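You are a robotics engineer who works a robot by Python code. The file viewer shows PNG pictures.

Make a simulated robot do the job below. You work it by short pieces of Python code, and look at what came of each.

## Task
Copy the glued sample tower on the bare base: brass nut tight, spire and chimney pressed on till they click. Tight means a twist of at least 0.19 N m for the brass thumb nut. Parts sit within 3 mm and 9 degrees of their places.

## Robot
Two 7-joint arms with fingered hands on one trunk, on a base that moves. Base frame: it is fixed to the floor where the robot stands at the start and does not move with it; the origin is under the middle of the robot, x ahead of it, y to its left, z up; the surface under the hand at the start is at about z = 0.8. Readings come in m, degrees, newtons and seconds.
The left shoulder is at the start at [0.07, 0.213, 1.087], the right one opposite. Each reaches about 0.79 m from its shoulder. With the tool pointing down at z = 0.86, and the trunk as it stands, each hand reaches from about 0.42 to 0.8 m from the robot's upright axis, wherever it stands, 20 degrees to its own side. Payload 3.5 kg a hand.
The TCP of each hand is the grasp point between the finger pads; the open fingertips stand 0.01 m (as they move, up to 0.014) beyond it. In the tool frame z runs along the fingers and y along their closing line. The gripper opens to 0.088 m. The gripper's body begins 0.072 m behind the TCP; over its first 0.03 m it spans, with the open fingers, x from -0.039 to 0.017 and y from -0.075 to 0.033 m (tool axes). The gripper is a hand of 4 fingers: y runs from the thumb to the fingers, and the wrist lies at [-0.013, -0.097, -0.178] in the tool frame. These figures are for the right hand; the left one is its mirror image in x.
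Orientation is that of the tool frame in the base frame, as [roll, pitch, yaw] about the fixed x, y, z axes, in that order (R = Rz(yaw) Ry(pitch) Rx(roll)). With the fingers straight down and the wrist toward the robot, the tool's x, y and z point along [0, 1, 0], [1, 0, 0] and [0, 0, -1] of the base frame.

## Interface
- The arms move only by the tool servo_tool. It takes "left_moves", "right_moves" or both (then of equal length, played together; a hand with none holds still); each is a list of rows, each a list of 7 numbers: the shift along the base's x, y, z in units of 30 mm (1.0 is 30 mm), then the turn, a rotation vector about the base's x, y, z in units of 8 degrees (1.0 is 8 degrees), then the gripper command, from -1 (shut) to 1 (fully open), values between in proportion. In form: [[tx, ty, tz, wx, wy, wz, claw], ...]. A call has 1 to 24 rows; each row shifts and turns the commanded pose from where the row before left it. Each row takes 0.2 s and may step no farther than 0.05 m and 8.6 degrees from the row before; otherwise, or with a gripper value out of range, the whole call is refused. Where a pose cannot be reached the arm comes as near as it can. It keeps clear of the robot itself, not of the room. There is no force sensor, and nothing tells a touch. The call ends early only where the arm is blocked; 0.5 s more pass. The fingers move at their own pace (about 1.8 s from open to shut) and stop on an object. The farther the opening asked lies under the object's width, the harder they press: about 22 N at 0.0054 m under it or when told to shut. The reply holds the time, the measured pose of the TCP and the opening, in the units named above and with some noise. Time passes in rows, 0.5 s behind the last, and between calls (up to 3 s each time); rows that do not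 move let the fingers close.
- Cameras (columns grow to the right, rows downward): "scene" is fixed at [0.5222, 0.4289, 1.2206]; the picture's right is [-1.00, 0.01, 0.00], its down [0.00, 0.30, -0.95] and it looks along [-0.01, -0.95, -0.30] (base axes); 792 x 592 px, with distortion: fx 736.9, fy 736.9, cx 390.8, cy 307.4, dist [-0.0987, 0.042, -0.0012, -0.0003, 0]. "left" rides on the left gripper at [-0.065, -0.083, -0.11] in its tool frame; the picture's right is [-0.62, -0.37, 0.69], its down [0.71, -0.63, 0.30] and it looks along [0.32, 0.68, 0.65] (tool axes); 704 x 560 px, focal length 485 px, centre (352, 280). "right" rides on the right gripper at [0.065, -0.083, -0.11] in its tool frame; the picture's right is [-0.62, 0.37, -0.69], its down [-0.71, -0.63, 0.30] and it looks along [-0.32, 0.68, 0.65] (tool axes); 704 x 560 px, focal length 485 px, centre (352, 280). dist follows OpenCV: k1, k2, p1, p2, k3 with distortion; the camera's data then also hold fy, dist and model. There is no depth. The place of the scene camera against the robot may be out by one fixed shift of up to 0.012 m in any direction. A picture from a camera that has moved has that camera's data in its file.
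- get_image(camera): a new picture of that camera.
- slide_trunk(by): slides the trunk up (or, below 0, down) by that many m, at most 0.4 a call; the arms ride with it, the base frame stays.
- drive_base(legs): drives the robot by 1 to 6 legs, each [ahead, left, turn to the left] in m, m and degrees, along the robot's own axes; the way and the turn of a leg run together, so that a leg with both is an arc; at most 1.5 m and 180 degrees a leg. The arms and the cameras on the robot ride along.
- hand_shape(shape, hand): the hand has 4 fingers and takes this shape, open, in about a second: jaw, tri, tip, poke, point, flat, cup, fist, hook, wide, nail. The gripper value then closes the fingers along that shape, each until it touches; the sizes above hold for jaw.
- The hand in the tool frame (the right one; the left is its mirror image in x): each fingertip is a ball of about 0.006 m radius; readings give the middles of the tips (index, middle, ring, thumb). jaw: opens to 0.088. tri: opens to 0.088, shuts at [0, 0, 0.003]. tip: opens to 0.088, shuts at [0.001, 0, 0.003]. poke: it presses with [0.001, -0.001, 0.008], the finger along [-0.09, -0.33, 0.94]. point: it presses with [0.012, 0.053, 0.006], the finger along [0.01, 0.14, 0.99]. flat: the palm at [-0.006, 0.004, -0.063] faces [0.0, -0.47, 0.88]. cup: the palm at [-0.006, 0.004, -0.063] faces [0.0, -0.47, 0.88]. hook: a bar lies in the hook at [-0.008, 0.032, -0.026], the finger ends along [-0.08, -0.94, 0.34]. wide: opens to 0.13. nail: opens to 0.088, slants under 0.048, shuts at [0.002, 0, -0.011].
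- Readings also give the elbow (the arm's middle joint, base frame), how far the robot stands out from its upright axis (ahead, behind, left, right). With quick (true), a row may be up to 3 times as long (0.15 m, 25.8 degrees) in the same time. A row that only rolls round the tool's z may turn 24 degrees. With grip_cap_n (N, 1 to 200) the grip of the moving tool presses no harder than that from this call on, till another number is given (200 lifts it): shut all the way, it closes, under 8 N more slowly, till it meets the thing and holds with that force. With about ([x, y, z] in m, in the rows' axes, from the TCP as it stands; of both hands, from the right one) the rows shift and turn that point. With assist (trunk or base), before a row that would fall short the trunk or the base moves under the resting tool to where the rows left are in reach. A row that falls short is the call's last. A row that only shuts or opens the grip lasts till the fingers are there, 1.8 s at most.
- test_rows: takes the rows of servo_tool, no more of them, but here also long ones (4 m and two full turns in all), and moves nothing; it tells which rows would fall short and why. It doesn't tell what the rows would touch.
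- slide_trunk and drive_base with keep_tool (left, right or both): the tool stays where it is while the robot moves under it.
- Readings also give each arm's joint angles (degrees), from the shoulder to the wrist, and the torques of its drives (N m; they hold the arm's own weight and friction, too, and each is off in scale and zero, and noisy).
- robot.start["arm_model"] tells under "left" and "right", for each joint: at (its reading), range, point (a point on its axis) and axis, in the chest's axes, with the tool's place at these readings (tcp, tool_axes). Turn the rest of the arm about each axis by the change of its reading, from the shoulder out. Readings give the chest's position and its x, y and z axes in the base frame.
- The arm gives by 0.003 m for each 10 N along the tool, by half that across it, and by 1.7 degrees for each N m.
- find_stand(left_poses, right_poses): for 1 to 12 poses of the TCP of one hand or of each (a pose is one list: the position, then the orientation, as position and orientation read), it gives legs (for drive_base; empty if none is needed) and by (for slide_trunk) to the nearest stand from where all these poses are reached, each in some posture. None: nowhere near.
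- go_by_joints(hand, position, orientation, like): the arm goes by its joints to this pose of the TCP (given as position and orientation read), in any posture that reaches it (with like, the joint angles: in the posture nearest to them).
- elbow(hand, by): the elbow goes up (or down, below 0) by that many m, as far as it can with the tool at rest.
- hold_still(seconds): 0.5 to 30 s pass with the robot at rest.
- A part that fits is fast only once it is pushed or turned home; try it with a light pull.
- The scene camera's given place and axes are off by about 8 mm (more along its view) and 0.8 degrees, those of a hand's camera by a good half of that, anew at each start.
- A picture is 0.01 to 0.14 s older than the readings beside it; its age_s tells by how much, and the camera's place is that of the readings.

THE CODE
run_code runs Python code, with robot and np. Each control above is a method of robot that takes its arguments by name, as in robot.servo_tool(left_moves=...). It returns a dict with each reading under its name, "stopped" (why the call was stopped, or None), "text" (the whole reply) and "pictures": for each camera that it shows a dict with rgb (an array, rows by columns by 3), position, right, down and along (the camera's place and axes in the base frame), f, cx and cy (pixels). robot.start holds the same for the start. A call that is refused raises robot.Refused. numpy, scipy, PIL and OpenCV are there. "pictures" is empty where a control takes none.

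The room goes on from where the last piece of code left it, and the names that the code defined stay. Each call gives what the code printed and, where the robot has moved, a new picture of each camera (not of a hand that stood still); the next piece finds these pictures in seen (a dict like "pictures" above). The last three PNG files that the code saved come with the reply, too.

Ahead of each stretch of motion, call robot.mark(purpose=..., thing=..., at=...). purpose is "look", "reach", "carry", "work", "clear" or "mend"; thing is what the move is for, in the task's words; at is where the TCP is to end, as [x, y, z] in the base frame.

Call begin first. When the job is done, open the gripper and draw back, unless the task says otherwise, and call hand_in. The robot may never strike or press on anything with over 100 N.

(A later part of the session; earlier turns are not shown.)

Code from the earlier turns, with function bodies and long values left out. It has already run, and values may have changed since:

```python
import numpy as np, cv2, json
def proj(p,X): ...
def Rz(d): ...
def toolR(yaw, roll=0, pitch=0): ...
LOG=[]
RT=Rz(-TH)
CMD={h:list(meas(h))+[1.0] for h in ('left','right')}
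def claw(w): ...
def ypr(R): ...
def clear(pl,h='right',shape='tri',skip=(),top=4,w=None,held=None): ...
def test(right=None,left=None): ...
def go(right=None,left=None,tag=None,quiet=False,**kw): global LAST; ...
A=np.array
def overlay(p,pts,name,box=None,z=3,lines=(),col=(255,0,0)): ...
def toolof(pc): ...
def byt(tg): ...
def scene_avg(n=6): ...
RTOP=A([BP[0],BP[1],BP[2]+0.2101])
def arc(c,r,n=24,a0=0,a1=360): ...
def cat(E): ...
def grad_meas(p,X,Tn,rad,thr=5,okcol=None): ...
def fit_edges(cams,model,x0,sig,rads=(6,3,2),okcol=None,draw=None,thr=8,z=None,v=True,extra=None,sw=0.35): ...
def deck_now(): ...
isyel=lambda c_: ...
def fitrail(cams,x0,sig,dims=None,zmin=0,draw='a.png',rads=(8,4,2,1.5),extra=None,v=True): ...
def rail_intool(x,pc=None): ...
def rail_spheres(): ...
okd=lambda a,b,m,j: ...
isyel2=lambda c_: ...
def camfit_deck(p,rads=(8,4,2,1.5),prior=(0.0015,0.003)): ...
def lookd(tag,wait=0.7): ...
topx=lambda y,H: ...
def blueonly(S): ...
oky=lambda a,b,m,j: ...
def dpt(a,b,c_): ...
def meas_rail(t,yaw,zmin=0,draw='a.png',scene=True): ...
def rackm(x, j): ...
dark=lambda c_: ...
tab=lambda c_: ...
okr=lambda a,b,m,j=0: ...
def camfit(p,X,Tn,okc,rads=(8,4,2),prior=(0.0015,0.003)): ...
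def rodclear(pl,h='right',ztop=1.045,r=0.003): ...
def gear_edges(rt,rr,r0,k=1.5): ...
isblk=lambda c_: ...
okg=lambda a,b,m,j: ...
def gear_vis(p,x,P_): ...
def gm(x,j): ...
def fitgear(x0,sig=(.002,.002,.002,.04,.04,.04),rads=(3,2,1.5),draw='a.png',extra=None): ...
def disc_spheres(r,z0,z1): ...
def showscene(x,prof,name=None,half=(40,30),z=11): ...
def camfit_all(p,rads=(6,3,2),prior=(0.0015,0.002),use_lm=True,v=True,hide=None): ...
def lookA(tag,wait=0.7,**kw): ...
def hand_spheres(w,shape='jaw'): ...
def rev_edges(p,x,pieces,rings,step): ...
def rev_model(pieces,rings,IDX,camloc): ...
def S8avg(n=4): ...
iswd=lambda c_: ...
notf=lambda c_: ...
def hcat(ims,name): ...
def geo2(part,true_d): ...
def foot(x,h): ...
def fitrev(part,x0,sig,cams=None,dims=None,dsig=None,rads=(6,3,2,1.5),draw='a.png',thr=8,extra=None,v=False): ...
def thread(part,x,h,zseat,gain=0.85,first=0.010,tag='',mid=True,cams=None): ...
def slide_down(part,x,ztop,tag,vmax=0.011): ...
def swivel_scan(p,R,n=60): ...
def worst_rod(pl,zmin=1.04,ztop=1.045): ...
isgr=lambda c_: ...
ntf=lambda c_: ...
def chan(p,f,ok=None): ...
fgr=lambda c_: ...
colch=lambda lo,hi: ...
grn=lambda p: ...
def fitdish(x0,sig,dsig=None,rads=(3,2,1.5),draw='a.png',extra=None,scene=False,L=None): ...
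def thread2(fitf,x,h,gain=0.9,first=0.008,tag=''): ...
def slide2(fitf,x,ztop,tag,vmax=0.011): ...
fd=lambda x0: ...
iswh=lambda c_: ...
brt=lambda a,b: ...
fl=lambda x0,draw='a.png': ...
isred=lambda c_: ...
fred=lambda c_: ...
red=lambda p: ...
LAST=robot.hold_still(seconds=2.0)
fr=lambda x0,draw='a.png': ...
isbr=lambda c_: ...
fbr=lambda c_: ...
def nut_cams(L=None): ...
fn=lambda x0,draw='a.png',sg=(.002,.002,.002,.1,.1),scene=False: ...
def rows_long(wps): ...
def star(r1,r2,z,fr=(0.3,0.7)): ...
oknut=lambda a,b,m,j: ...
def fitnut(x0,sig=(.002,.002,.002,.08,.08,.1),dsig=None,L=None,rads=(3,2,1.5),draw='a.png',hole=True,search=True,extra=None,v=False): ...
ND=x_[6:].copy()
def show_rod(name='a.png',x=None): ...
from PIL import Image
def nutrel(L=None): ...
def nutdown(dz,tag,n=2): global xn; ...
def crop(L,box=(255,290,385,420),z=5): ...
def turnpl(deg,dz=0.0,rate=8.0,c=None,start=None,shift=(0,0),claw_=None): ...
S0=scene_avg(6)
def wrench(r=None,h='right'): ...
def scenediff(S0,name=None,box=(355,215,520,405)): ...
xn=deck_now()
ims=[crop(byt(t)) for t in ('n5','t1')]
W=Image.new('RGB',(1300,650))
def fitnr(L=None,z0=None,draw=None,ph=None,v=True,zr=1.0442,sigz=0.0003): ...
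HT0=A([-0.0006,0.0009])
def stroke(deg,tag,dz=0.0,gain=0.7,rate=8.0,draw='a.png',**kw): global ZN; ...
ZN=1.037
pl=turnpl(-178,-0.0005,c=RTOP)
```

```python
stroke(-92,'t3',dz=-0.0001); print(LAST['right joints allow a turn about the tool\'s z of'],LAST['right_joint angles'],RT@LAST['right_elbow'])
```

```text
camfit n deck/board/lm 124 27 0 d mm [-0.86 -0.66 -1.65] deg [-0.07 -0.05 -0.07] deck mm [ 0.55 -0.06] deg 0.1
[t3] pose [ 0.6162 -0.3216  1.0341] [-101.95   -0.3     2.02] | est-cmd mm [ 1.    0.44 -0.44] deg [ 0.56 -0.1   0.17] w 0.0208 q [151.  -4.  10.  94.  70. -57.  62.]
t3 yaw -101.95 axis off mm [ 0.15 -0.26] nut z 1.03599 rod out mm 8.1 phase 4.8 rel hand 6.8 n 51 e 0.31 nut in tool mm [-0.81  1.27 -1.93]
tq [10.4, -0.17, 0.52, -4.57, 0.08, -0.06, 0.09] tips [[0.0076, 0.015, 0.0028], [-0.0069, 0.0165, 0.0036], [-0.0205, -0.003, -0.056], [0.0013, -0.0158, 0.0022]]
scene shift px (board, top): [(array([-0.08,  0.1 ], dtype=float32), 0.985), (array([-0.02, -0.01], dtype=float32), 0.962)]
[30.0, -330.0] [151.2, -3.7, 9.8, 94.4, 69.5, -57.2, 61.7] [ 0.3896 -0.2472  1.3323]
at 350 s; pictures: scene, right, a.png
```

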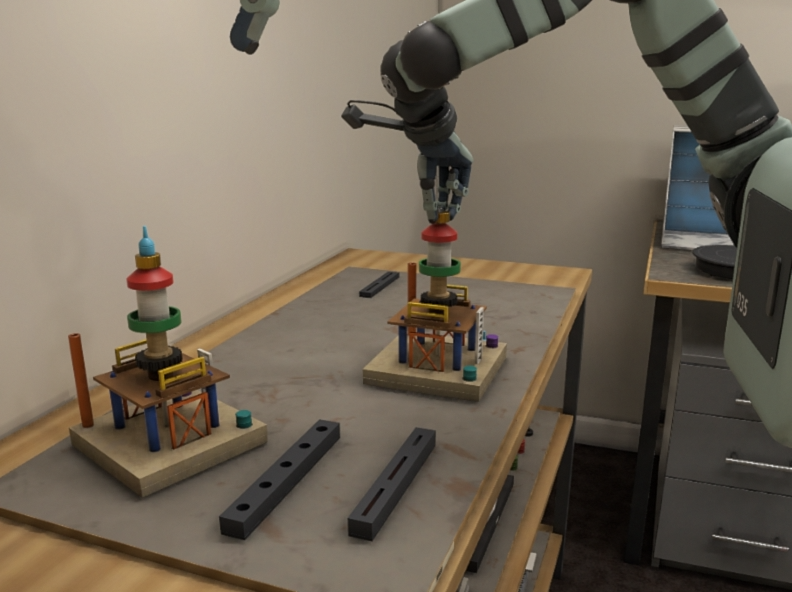

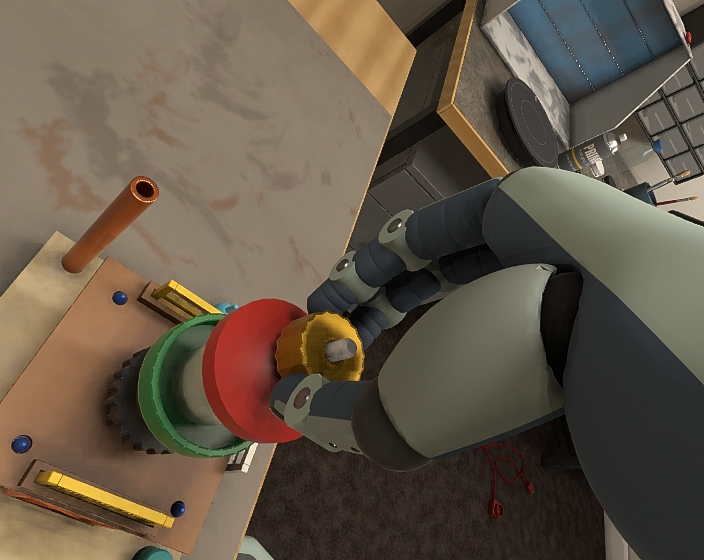

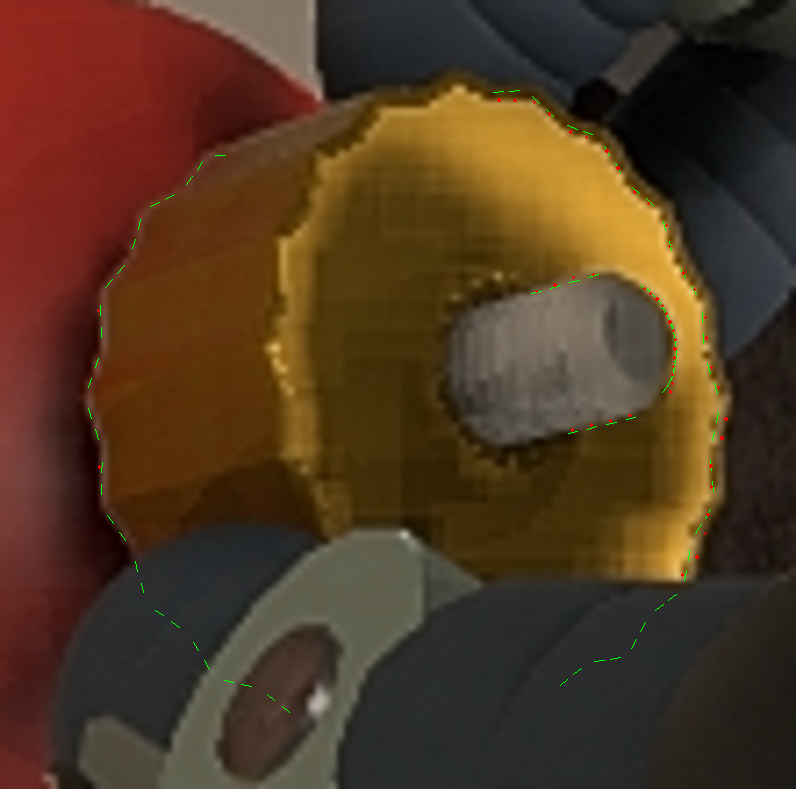

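```python
def gripw(yaw,ztop,ax=(0.615,-0.3225),cl=-1.0,dz=0.0015):
    R=toolR(yaw); return [A([ax[0],ax[1],ztop-dz])-R@A([HT0[0],HT0[1],0]),R,cl]
def backpl(yaw1,ztop,wopen=0.042,rate=20,ax=(0.615,-0.3225),lift=0.0):
    p,R,_=CMD['right']; y0=YAWN; co=claw(wopen); e=gripw(yaw1,ztop,ax,co); e[0][2]+=lift
    pm=A([ax[0],ax[1],e[0][2]]); pl=[[p.copy(),R,co],[pm,toolR(y0+5),co]]
    tot=yaw1-5-(y0+5); n=int(np.ceil(tot/rate+0.7)); v=np.ones(n); v[0]=v[-1]=0.65; t=np.cumsum(v)/v.sum()
    return pl+[[pm,toolR(y0+5+tot*s),co] for s in t]+[e]
YAWN=ypr(CMD['right'][1])[0]
pl=backpl(180,1.0365,lift=0.0012); print(len(pl)); test(pl); clear(pl); rodclear(pl[::3])
```

```text
18
every row is in reach
right fingertips at the last pose, as now bent (base frame): [[0.442, -0.524, 1.033], [0.446, -0.511, 1.033], [0.469, -0.504, 1.092], [0.473, -0.529, 1.034]]
n 18 ik 0.1 q [ 143.    9.  -10.   76.  -12. -104. -170.] clear mm: [('roofU', 10, 1, 0), ('roofT', 14, 1, 0), ('rod', 16, 1, 0), ('lantT', 24, 1, 0)]
rod clearance (forearm,hand): [(142, 16), (143, 16), (143, 16), (143, 16), (143, 16), (140, 16)] elbow [ 0.43  -0.336  1.302]
at 350 s; pictures: scene
```

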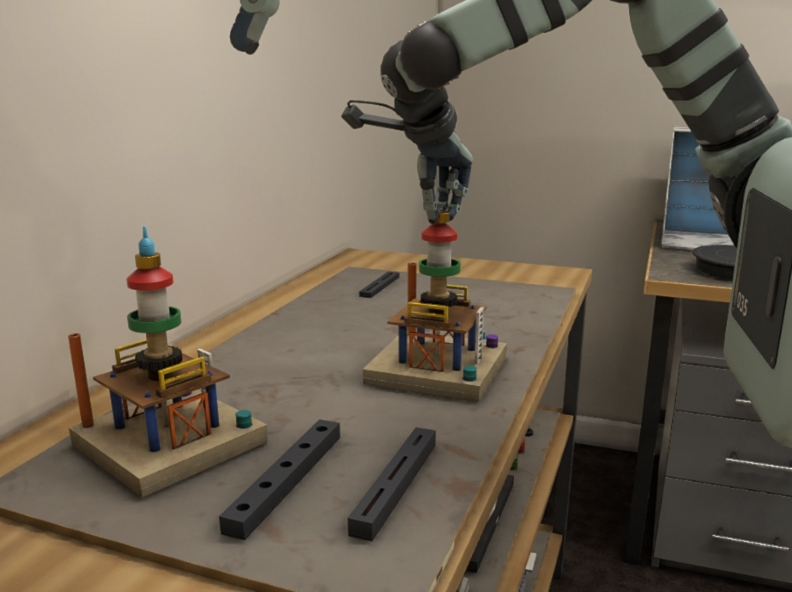

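```python
pl=backpl(172,1.0365,wopen=0.044,rate=19,lift=0.0012)
go(pl,quiet=True); L=lookA('b1'); ZN=1.0365; x=fitnr(draw='a.png'); S1=scenediff(S0)
print(LAST['right_fingertips'],LAST['right_joint torques'])
S8=dict(S1); S8['rgb']=np.clip(S1['rgb'],0,255).astype(np.uint8); overlay(S8,[],'b.png',(405,185,475,250),13);
```

```text
camfit n deck/board/lm 98 33 0 d mm [ 0.03  0.57 -0.84] deg [0.   0.04 0.02] deck mm [ 0.47 -0.35] deg 0.24
[b1] pose [ 0.6173 -0.3246  1.0358] [172.03   0.25  -0.27] | est-cmd mm [ 1.46 -1.34 -0.4 ] deg [-0.21  0.3   0.03] w 0.0438 q [ 144.   13.   -6.   76.  -11. -104. -161.]
b1 yaw 172.03 axis off mm [ 0.55 -0.45] nut z 1.037 rod out mm 8.01 phase 5.3 rel hand 13.2 n 69 e 0.3 nut in tool mm [-1.33  1.96 -1.19]
scene shift px (board, top): [(array([-0.09,  0.01], dtype=float32), 0.983), (array([-0.05, -0.02], dtype=float32), 0.993)]
[[0.0073, 0.0272, 0.0042], [-0.0069, 0.0279, 0.0026], [-0.021, -0.006, -0.0465], [0.0005, -0.029, 0.0021]] [12.97, -2.99, 1.14, -4.55, -0.01, -0.37, 0.05]
at 355 s; pictures: scene, right, a.png, b.png
```

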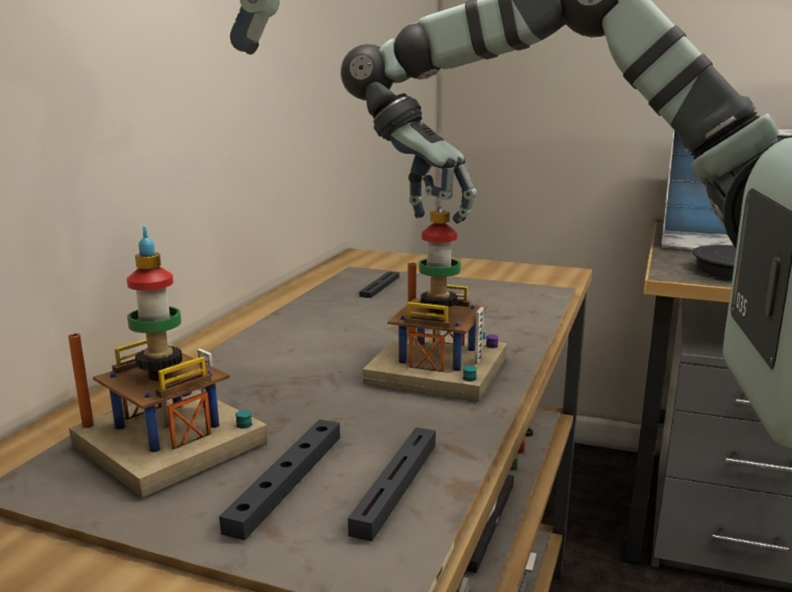

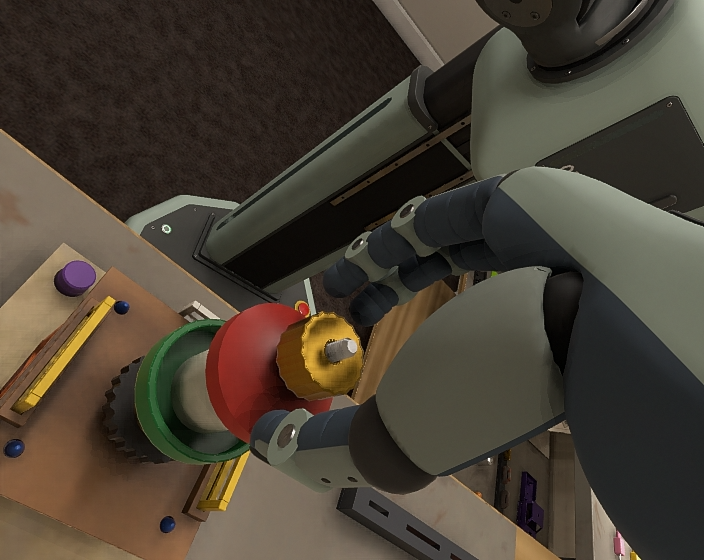

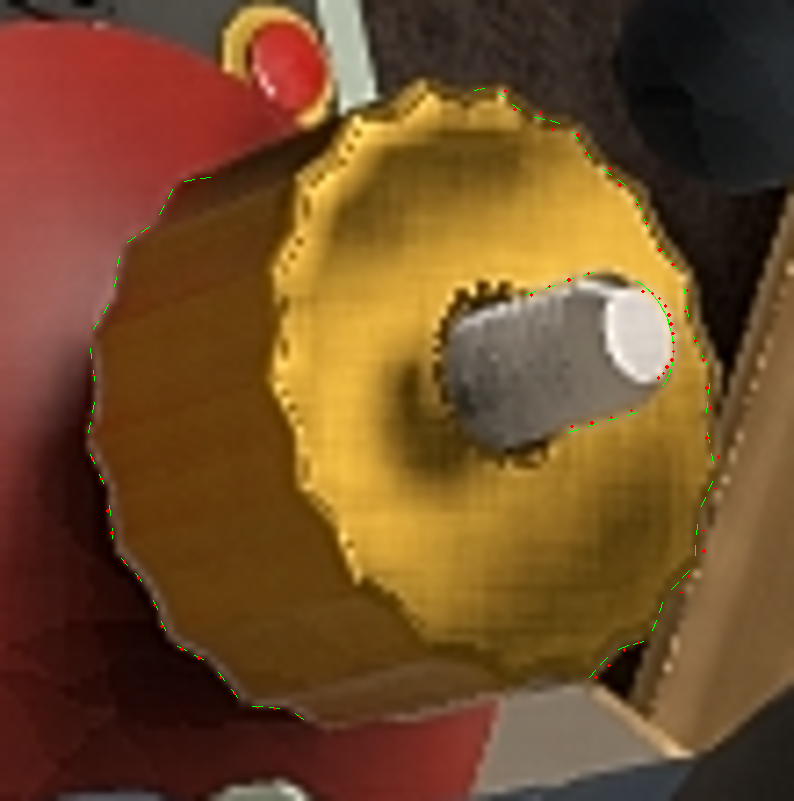

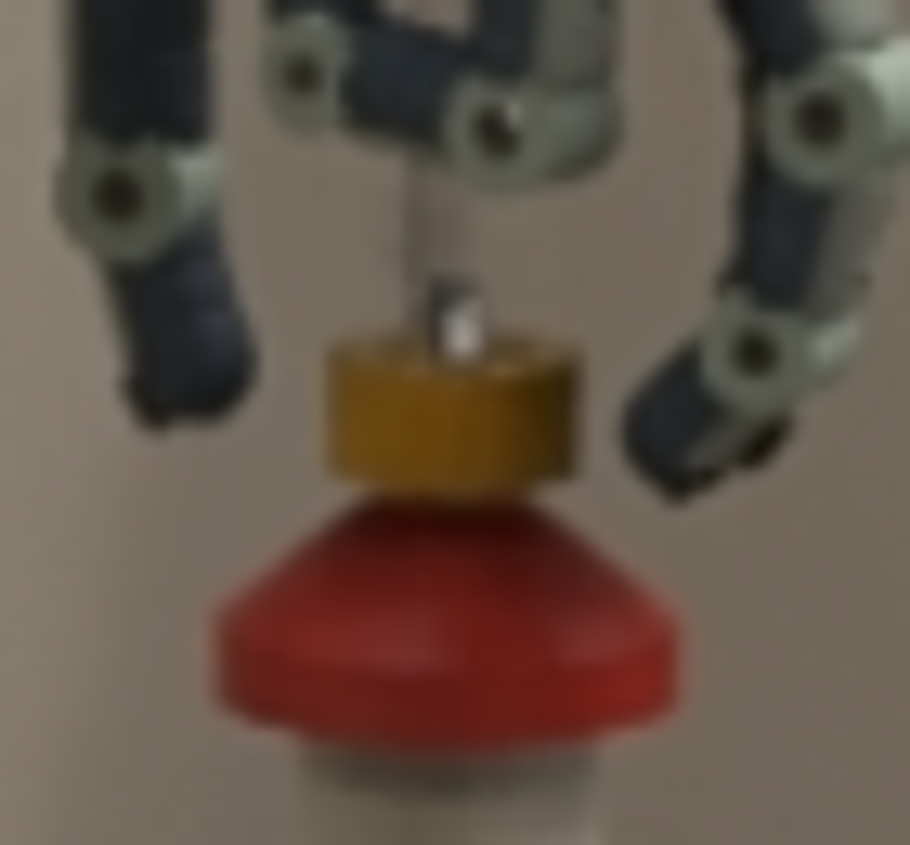

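```python
def regrip(cap=10,gain=0.8,dz=0.0018):
    L=LOG[-1]; p,R,c0=CMD['right']; d=R[:2,:2]@(L['ht'][:2]-HT0)*gain
    w=[A([p[0]+d[0],p[1]+d[1],L['nut'][2]-dz]),toolR(ypr(R)[0]),claw(0.034)]
    L['ht']=np.r_[HT0,0]
    return [w,[w[0],w[1],-1.0]]
def stroke2(deg,tag,pre=(),dz=0.0,gain=0.7,rate=8.3,draw='a.png',**kw):
    global ZN
    L=LOG[-1]; st=pre[-1] if pre else CMD['right']; R=st[1]; d=R[:2,:2]@(L['ht'][:2]-HT0)*gain
    c=st[0]+R@np.r_[L['ht'][:2],0]
    pl=list(pre)+turnpl(deg,dz,rate,c=c,shift=d,start=st)
    go(pl,quiet=True,**kw); L=lookA(tag); x=fitnr(draw=draw); ZN=x[2]; print('tq',LAST['right_joint torques'],'tips',LAST['right_fingertips']); scenediff(S0)
stroke2(-142,'t4',pre=regrip(),dz=-0.0005,grip_cap_n=10)
```

```text
camfit n deck/board/lm 94 27 0 d mm [-0.38  0.34  0.06] deg [-0.01 -0.02  0.  ] deck mm [ 0.22 -0.29] deg 0.14
[t4] pose [ 0.6134 -0.3225  1.0344] [29.98 -0.26 -0.2 ] | est-cmd mm [-1.22  0.53 -0.33] deg [-0.12 -0.3  -0.04] w 0.0189 q [167.  66.  39. 118.  62. -16. -58.]
t4 yaw 29.98 axis off mm [-0.13 -0.1 ] nut z 1.03632 rod out mm 7.88 phase 6.3 rel hand 16.3 n 36 e 0.16 nut in tool mm [-0.79  1.22 -1.94]
tq [7.1, -9.22, 5.43, -2.43, 0.16, -0.24, 0.02] tips [[0.0072, 0.0152, 0.004], [-0.0075, 0.0154, 0.0027], [-0.021, -0.0036, -0.0552], [0.0005, -0.017, 0.0024]]
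scene shift px (board, top): [(array([-0.07,  0.  ], dtype=float32), 0.954), (array([ 0.05, -0.16], dtype=float32), 0.947)]
at 361 s; pictures: scene, right, a.png
```

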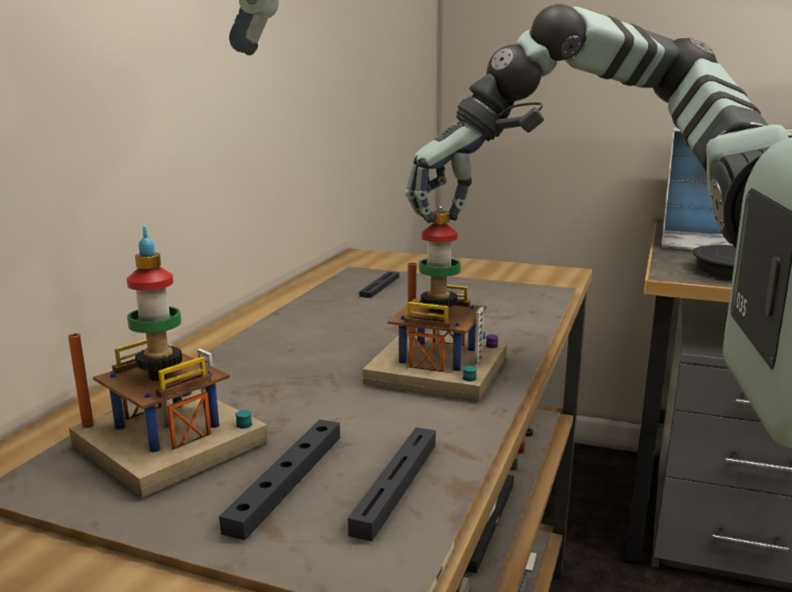

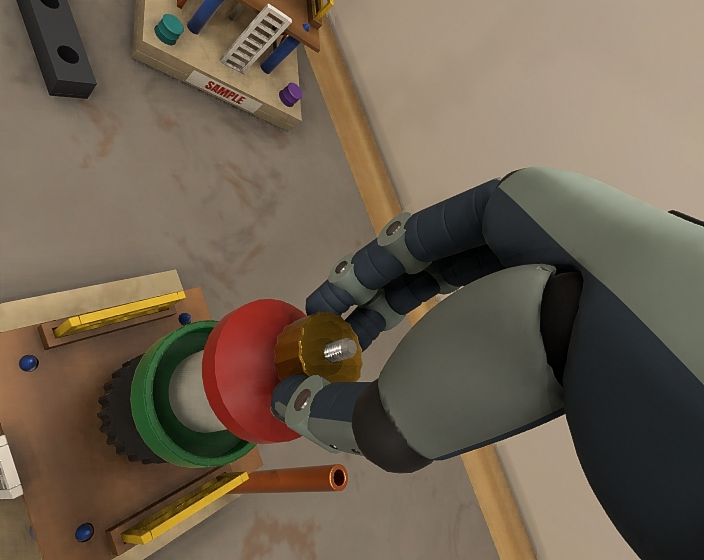

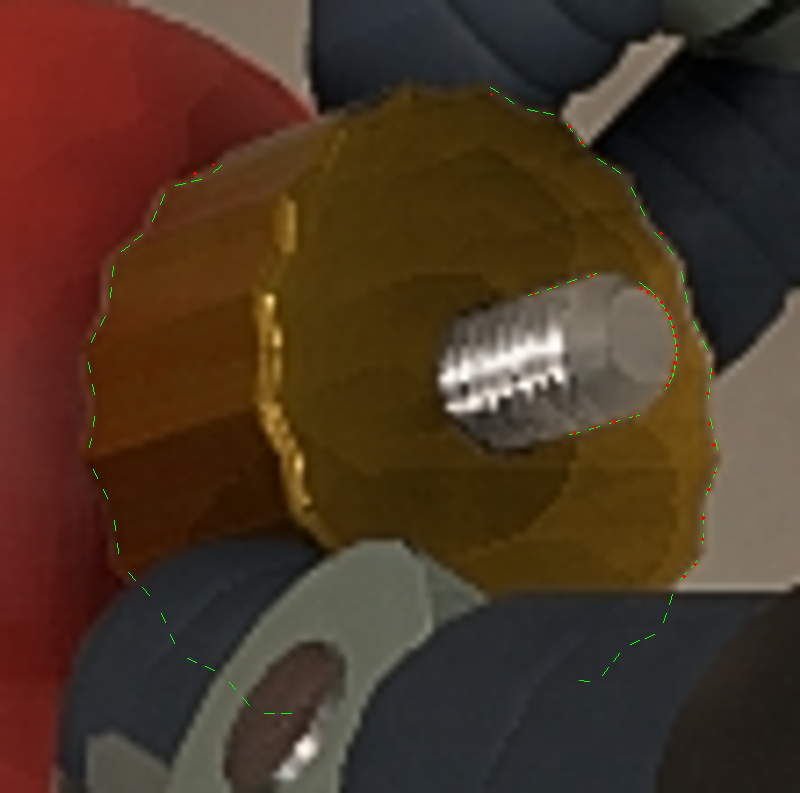

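```python
stroke2(-138,'t5',dz=-0.0004,draw=None)
def swing(tag,yaw1=172):
    global YAWN,ZN
    YAWN=ypr(CMD['right'][1])[0]
    pl=backpl(yaw1,ZN,wopen=0.044,rate=19,ax=(0.6146,-0.3220),lift=0.0003)
    go(pl,quiet=True); L=lookA(tag); x=fitnr(); ZN=min(x[2],ZN+0.0005); return scenediff(S0)
S1=swing('b2')
S8=dict(S1); S8['rgb']=np.clip(S1['rgb'],0,255).astype(np.uint8); overlay(S8,[],'b.png',(405,185,475,250),13);
```

```text
camfit n deck/board/lm 120 21 0 d mm [-1.02  0.31 -0.1 ] deg [-0.04 -0.08 -0.03] deck mm [ 0.31 -0.05] deg 0.15
[t5] pose [ 0.6162 -0.3214  1.0343] [-108.6    -0.04    0.26] | est-cmd mm [-0.01  0.32  0.37] deg [ 0.37 -0.35 -0.58] w 0.0189 q [148.  -8.   5.  91.  69. -64.  64.]
t5 yaw -108.6 axis off mm [-0.15  0.31] nut z 1.03526 rod out mm 8.84 phase 8.5 rel hand 17.1 n 37 e 0.32 nut in tool mm [-1.08  1.22 -0.93]
tq [12.21, 0.16, -0.2, -5.13, 0.24, -0.14, -0.03] tips [[0.0072, 0.0152, 0.004], [-0.0075, 0.0154, 0.0027], [-0.021, -0.0036, -0.0552], [-0.0004, -0.0174, 0.002]]
scene shift px (board, top): [(array([-0.11,  0.12], dtype=float32), 0.983), (array([-0.03, -0.13], dtype=float32), 0.957)]
  camfit n deck/board/lm 97 33 0 d mm [ 0.2   1.09 -1.77] deg [-0.   -0.07 -0.06] deck mm [ 0.44 -0.31] deg 0.22
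[b2] pose [ 0.6159 -0.3229  1.0338] [172.38  -0.28   0.04] | est-cmd mm [ 0.48 -0.15 -0.23] deg [ 0.28 -0.08  0.38] w 0.0435 q [ 144.   15.   -5.   76.  -18. -104. -154.]
b2 yaw 172.38 axis off mm [-0.13  0.02] nut z 1.03537 rod out mm 8.88 phase 9.9 rel hand 17.6 n 54 e 0.26 nut in tool mm [-0.24  1.08 -1.54]
scene shift px (board, top): [(array([-0.1 ,  0.03], dtype=float32), 0.983), (array([ 0.08, -0.04], dtype=float32), 0.977)]
at 370 s; pictures: scene, right, b.png
```

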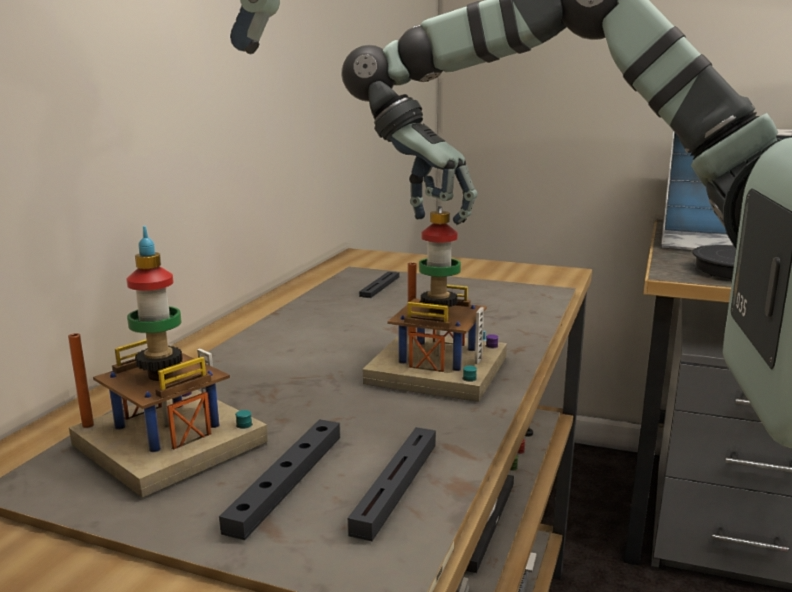

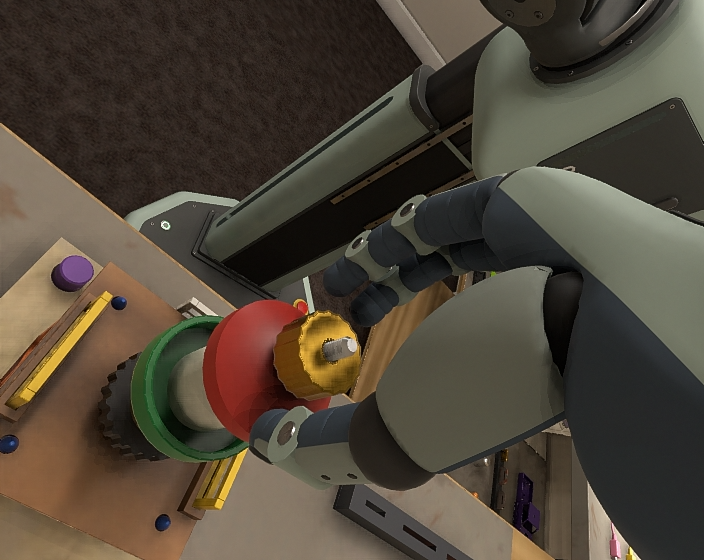

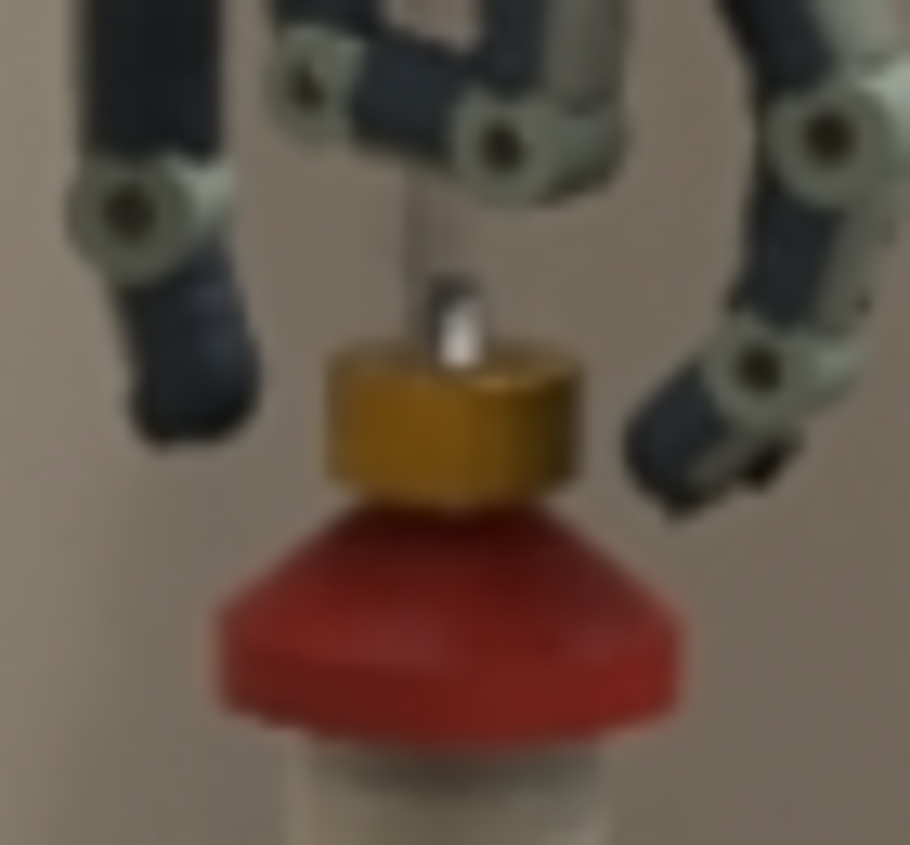

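```python
stroke2(-142,'t6',pre=regrip(),dz=-0.0005,grip_cap_n=10,draw=None)
r6=(np.degrees(LOG[-1]['nut'][3])-ypr(CMD['right'][1])[0]-(np.degrees(byt('b2')['nut'][3])-172.38)+10)%20-10
print('lag',r6)
if -2<r6<6.5:
    stroke2(-138,'t7',dz=-0.0004,draw='a.png')
```

```text
camfit n deck/board/lm 93 29 0 d mm [0.49 0.28 0.22] deg [ 0.03 -0.03 -0.02] deck mm [ 0.19 -0.24] deg 0.11
[t6] pose [ 0.6126 -0.3227  1.0339] [30.12  0.05 -0.14] | est-cmd mm [-1.22 -0.37  0.78] deg [ 0.12 -0.1  -0.26] w 0.0175 q [167.  65.  38. 118.  62. -16. -58.]
t6 yaw 30.12 axis off mm [-0.25  0.  ] nut z 1.03561 rod out mm 8.63 phase 11.6 rel hand 1.5 n 29 e 0.18 nut in tool mm [-0.88  1.96 -1.75]
tq [7.08, -9.14, 4.87, -2.18, -0.19, -0.1, -0.03] tips [[0.0082, 0.015, 0.0034], [-0.0068, 0.0155, 0.004], [-0.021, -0.0049, -0.0556], [0.0005, -0.0155, 0.0039]]
scene shift px (board, top): [(array([-0.08,  0.01], dtype=float32), 0.955), (array([ 0.06, -0.15], dtype=float32), 0.946)]
lag 3.8963161262678625
  camfit n deck/board/lm 128 24 0 d mm [-0.68 -0.36 -1.32] deg [-0.01 -0.04 -0.17] deck mm [ 0.52 -0.04] deg 0.19
[t7] pose [ 0.618  -0.3206  1.0338] [-107.69    0.15   -0.3 ] | est-cmd mm [1.12 0.16 0.39] deg [-0.18 -0.05  0.19] w 0.0175 q [148.  -9.   5.  91.  68. -63.  65.]
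t7 yaw -107.69 axis off mm [-0.37 -0.44] nut z 1.03379 rod out mm 10.28 phase 15.0 rel hand 2.7 n 29 e 0.35 nut in tool mm [-2.54  3.33  0.07]
tq [11.84, 1.13, -0.13, -4.77, 0.27, -0.26, -0.03] tips [[0.0071, 0.0142, 0.003], [-0.0084, 0.0169, 0.0028], [-0.021, -0.0049, -0.0556], [-0.0009, -0.0146, 0.003]]
scene shift px (board, top): [(array([-0.12,  0.11], dtype=float32), 0.983), (array([ 0.01, -0.12], dtype=float32), 0.951)]
at 380 s; pictures: scene, right, a.png
```

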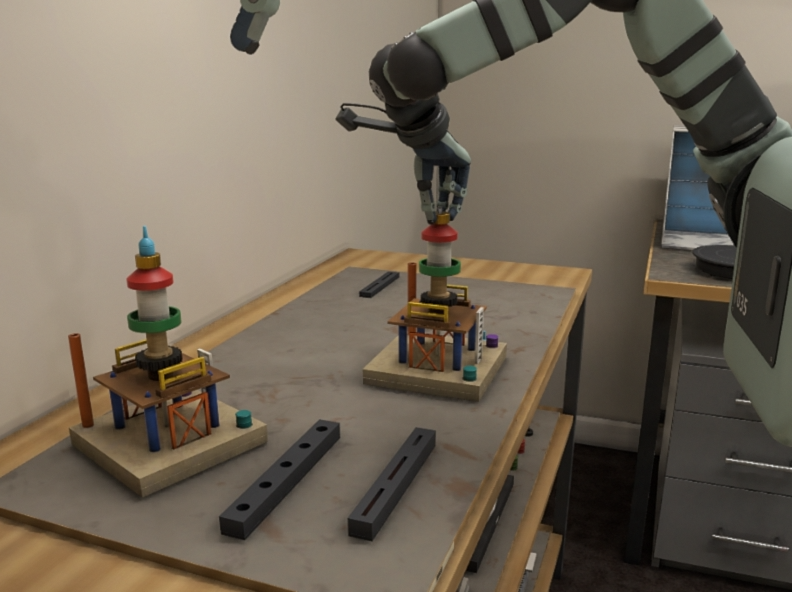

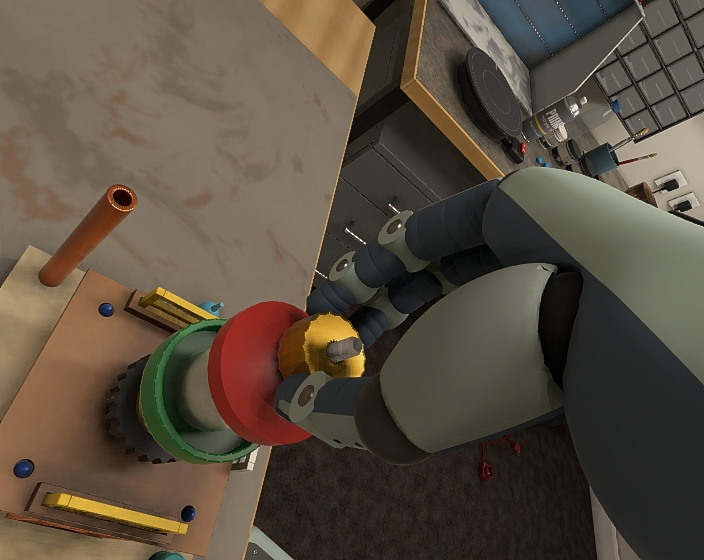

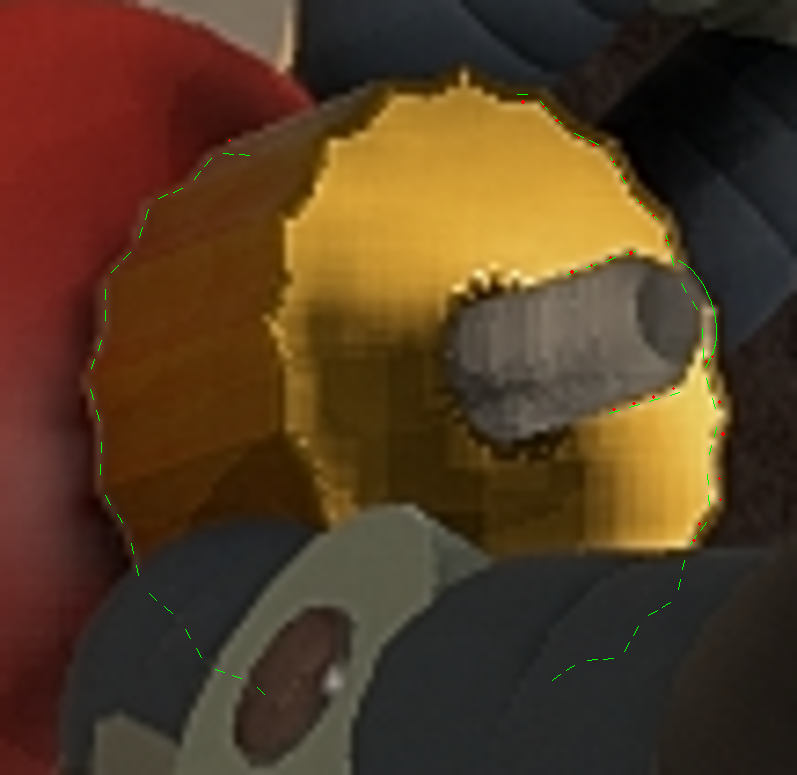

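```python
def turn2(deg,dz,h0,st,rate=8.3,cl=None):
    p,R,c0=st; c=p+R@np.r_[h0[:2],0]; n=int(np.ceil(abs(deg)/rate+1)); v=np.ones(n); v[0]=v[-1]=0.5; t=np.cumsum(v)/v.sum(); out=[]
    for s in t:
        Q=Rz(deg*s)@R; k=0.75*min(1,3*s); h=h0[:2]*(1-k)+HT0*k; out.append([c-Q@np.r_[h,0]+A([0,0,dz*s]),Q,c0 if cl is None else cl])
    return out
def stroke2(deg,tag,pre=(),dz=0.0,rate=8.3,draw='a.png',**kw):
    global ZN
    L=LOG[-1]; st=pre[-1] if pre else CMD['right']
    pl=list(pre)+turn2(deg,dz,L['ht'],st,rate)
    go(pl,quiet=True,**kw); L=lookA(tag); x=fitnr(draw=draw); ZN=x[2]; print('tq',LAST['right_joint torques'],'tips',LAST['right_fingertips']); scenediff(S0)
ZN=1.035
S1=swing('b3')
S8=dict(S1); S8['rgb']=np.clip(S1['rgb'],0,255).astype(np.uint8); overlay(S8,[],'b.png',(405,185,475,250),13);
fitnr(draw='a.png');
```

```text
camfit n deck/board/lm 92 33 0 d mm [-0.7   1.75 -1.36] deg [ 0.03 -0.03  0.  ] deck mm [ 0.46 -0.46] deg 0.27
[b3] pose [ 0.6157 -0.3239  1.0341] [172.16  -0.28  -0.05] | est-cmd mm [ 0.27 -1.15  0.26] deg [0.29 0.01 0.16] w 0.0451 q [ 144.   15.   -5.   76.  -17. -104. -154.]
b3 yaw 172.16 axis off mm [ 0.41 -0.55] nut z 1.03494 rod out mm 9.15 phase 15.2 rel hand 3.1 n 49 e 0.28 nut in tool mm [-0.76  0.4  -0.87]
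scene shift px (board, top): [(array([-0.08,  0.04], dtype=float32), 0.984), (array([ 0.08, -0.02], dtype=float32), 0.976)]
b3 yaw 172.16 axis off mm [ 0.42 -0.58] nut z 1.03497 rod out mm 9.1 phase 15.5 rel hand 3.3 n 47 e 0.28 nut in tool mm [-0.73  0.39 -0.9 ]
at 385 s; pictures: scene, right, b.png, a.png
```

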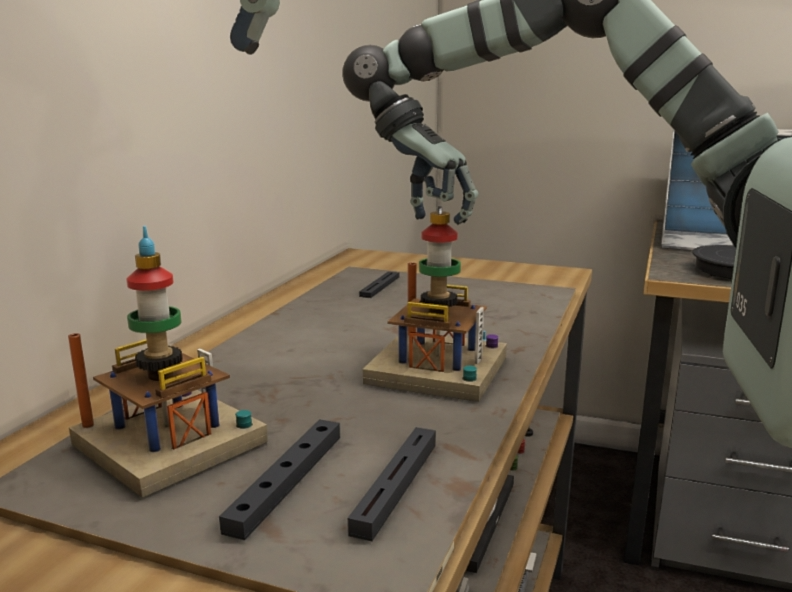

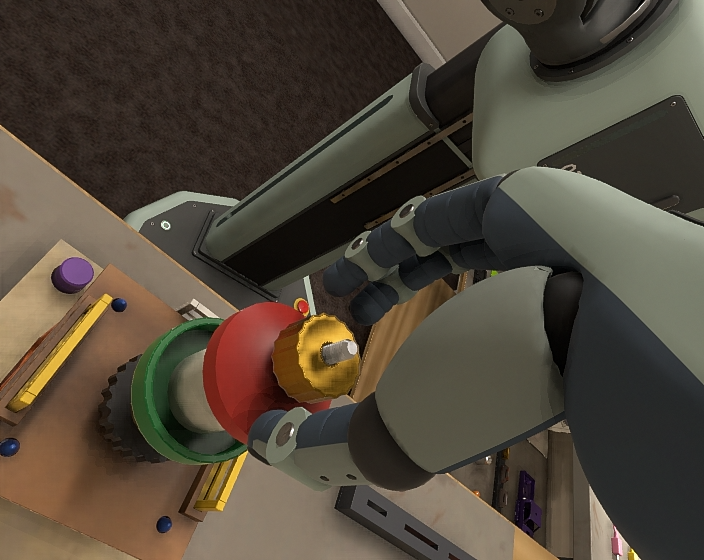

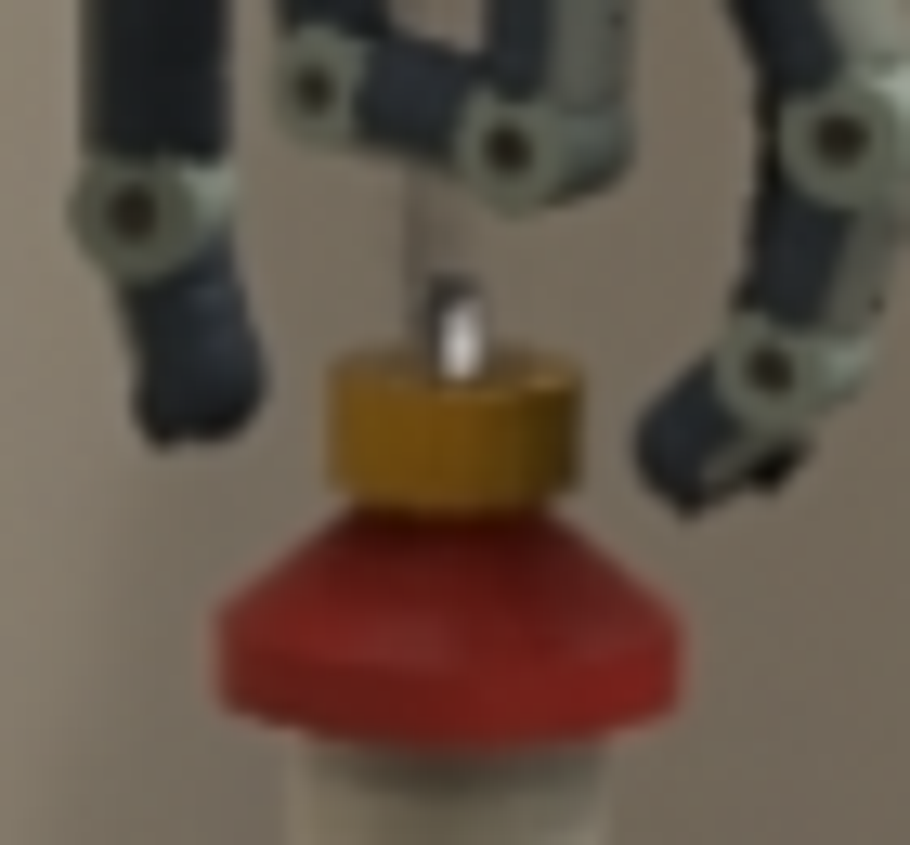

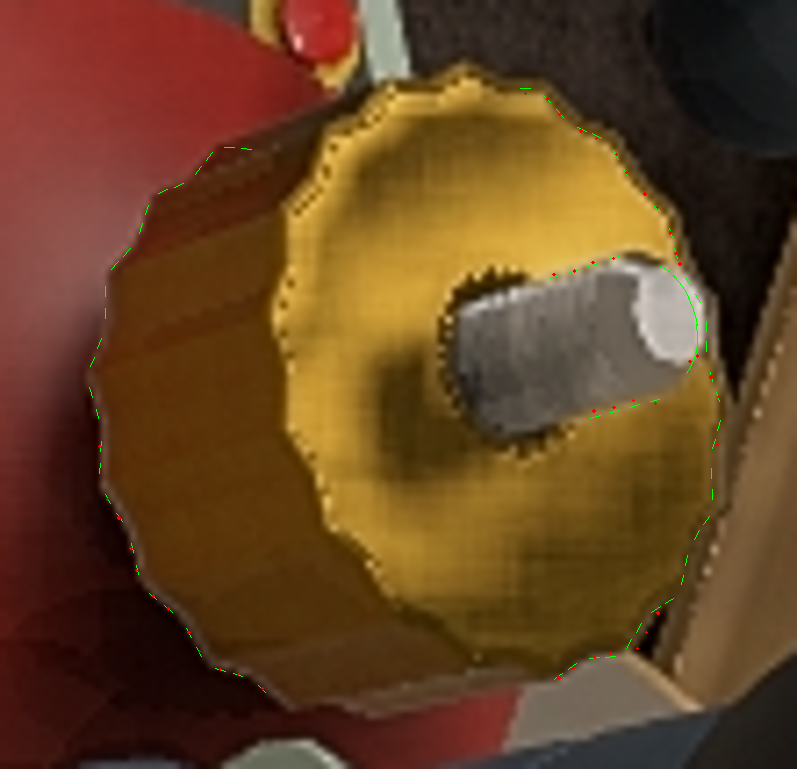

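```python
def lag(t0):
    a=byt(t0); b=LOG[-1]; f=lambda L:np.degrees(L['nut'][3])-ypr(toolof(L['pc'])[1])[0]
    return round((f(b)-f(a)+5)%20-5,1)
ZN=1.0345
stroke2(-142,'t8',pre=regrip(),dz=-0.0005,grip_cap_n=10,draw='a.png'); print('lag',lag('b3'))
```

```text
camfit n deck/board/lm 89 30 0 d mm [0.15 0.34 0.26] deg [ 0.02 -0.06 -0.04] deck mm [ 0.28 -0.23] deg 0.09
[t8] pose [ 0.6137 -0.3223  1.0326] [29.89  0.38 -0.06] | est-cmd mm [-0.54  0.78 -0.08] deg [ 0.36  0.14 -0.27] w 0.0188 q [168.  65.  37. 118.  61. -16. -58.]
t8 yaw 29.89 axis off mm [-0.11  0.12] nut z 1.03481 rod out mm 9.35 phase 16.9 rel hand 7.0 n 21 e 0.12 nut in tool mm [-0.7   0.97 -2.23]
tq [7.71, -9.29, 5.92, -2.3, -0.32, -0.36, 0.11] tips [[0.0076, 0.0139, 0.0042], [-0.0079, 0.0152, 0.0032], [-0.0215, -0.0037, -0.0541], [0.001, -0.017, 0.0025]]
scene shift px (board, top): [(array([-0.05,  0.  ], dtype=float32), 0.955), (array([ 0.03, -0.14], dtype=float32), 0.934)]
lag 3.7
at 390 s; pictures: scene, right, a.png
```

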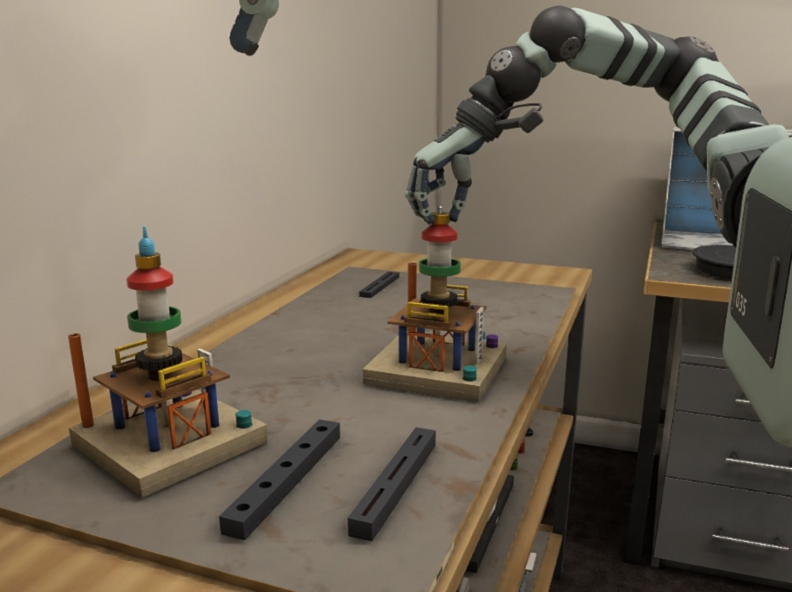

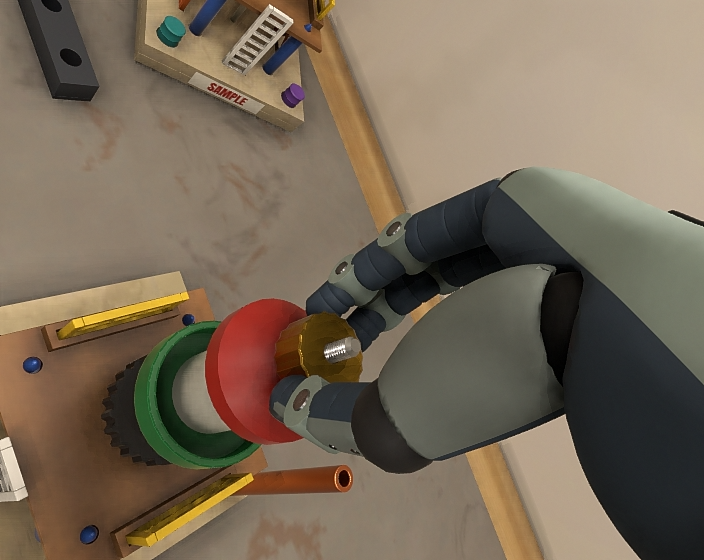

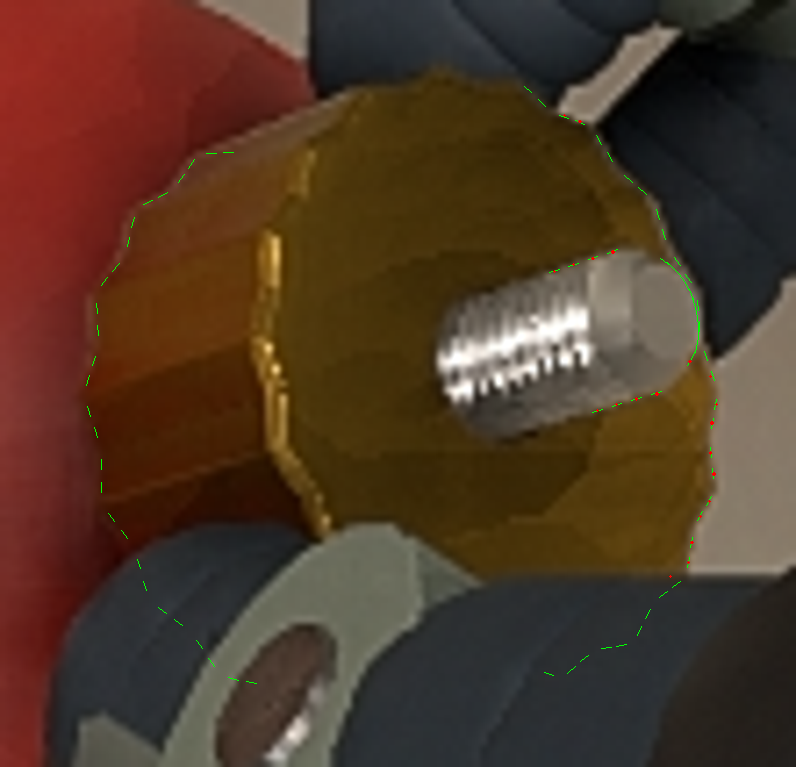

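```python
stroke2(-138,'t9',dz=-0.0003,draw=None); print('lag',lag('b3'))
if lag('b3')<6.5:
    ZN=1.0342; S1=swing('b4')
    S8=dict(S1); S8['rgb']=np.clip(S1['rgb'],0,255).astype(np.uint8); overlay(S8,[],'b.png',(405,185,475,250),13)
    ZN=1.0338; LOG[-1]['nut'][2]=1.0342
    stroke2(-142,'t10',pre=regrip(),dz=-0.0004,grip_cap_n=10,draw='a.png'); print('lag',lag('b4'))
```

```text
camfit n deck/board/lm 122 15 0 d mm [0.11 0.84 0.88] deg [-0.14  0.02 -0.24] deck mm [-2.77 -0.04] deg 0.19
[t9] pose [ 0.6138 -0.3217  1.0329] [-108.34    0.04    0.23] | est-cmd mm [-1.94  0.03  0.65] deg [ 0.39  0.24 -0.22] w 0.0185 q [149.  -8.   6.  92.  69. -63.  65.]
t9 yaw -108.34 axis off mm [-4.53 -1.13] nut z 1.03172 rod out mm 12.48 phase 1.5 rel hand 9.8 n 34 e 0.38 nut in tool mm [-2.57  2.93  1.21]
tq [12.9, -0.16, -0.28, -5.15, 0.52, -0.04, 0.1] tips [[0.0086, 0.014, 0.0027], [-0.0079, 0.0152, 0.0032], [-0.0215, -0.0037, -0.0541], [0.0001, -0.017, 0.0015]]
scene shift px (board, top): [(array([-0.12,  0.13], dtype=float32), 0.982), (array([-0.01, -0.16], dtype=float32), 0.949)]
lag 6.5
at 394 s; pictures: scene, right
```

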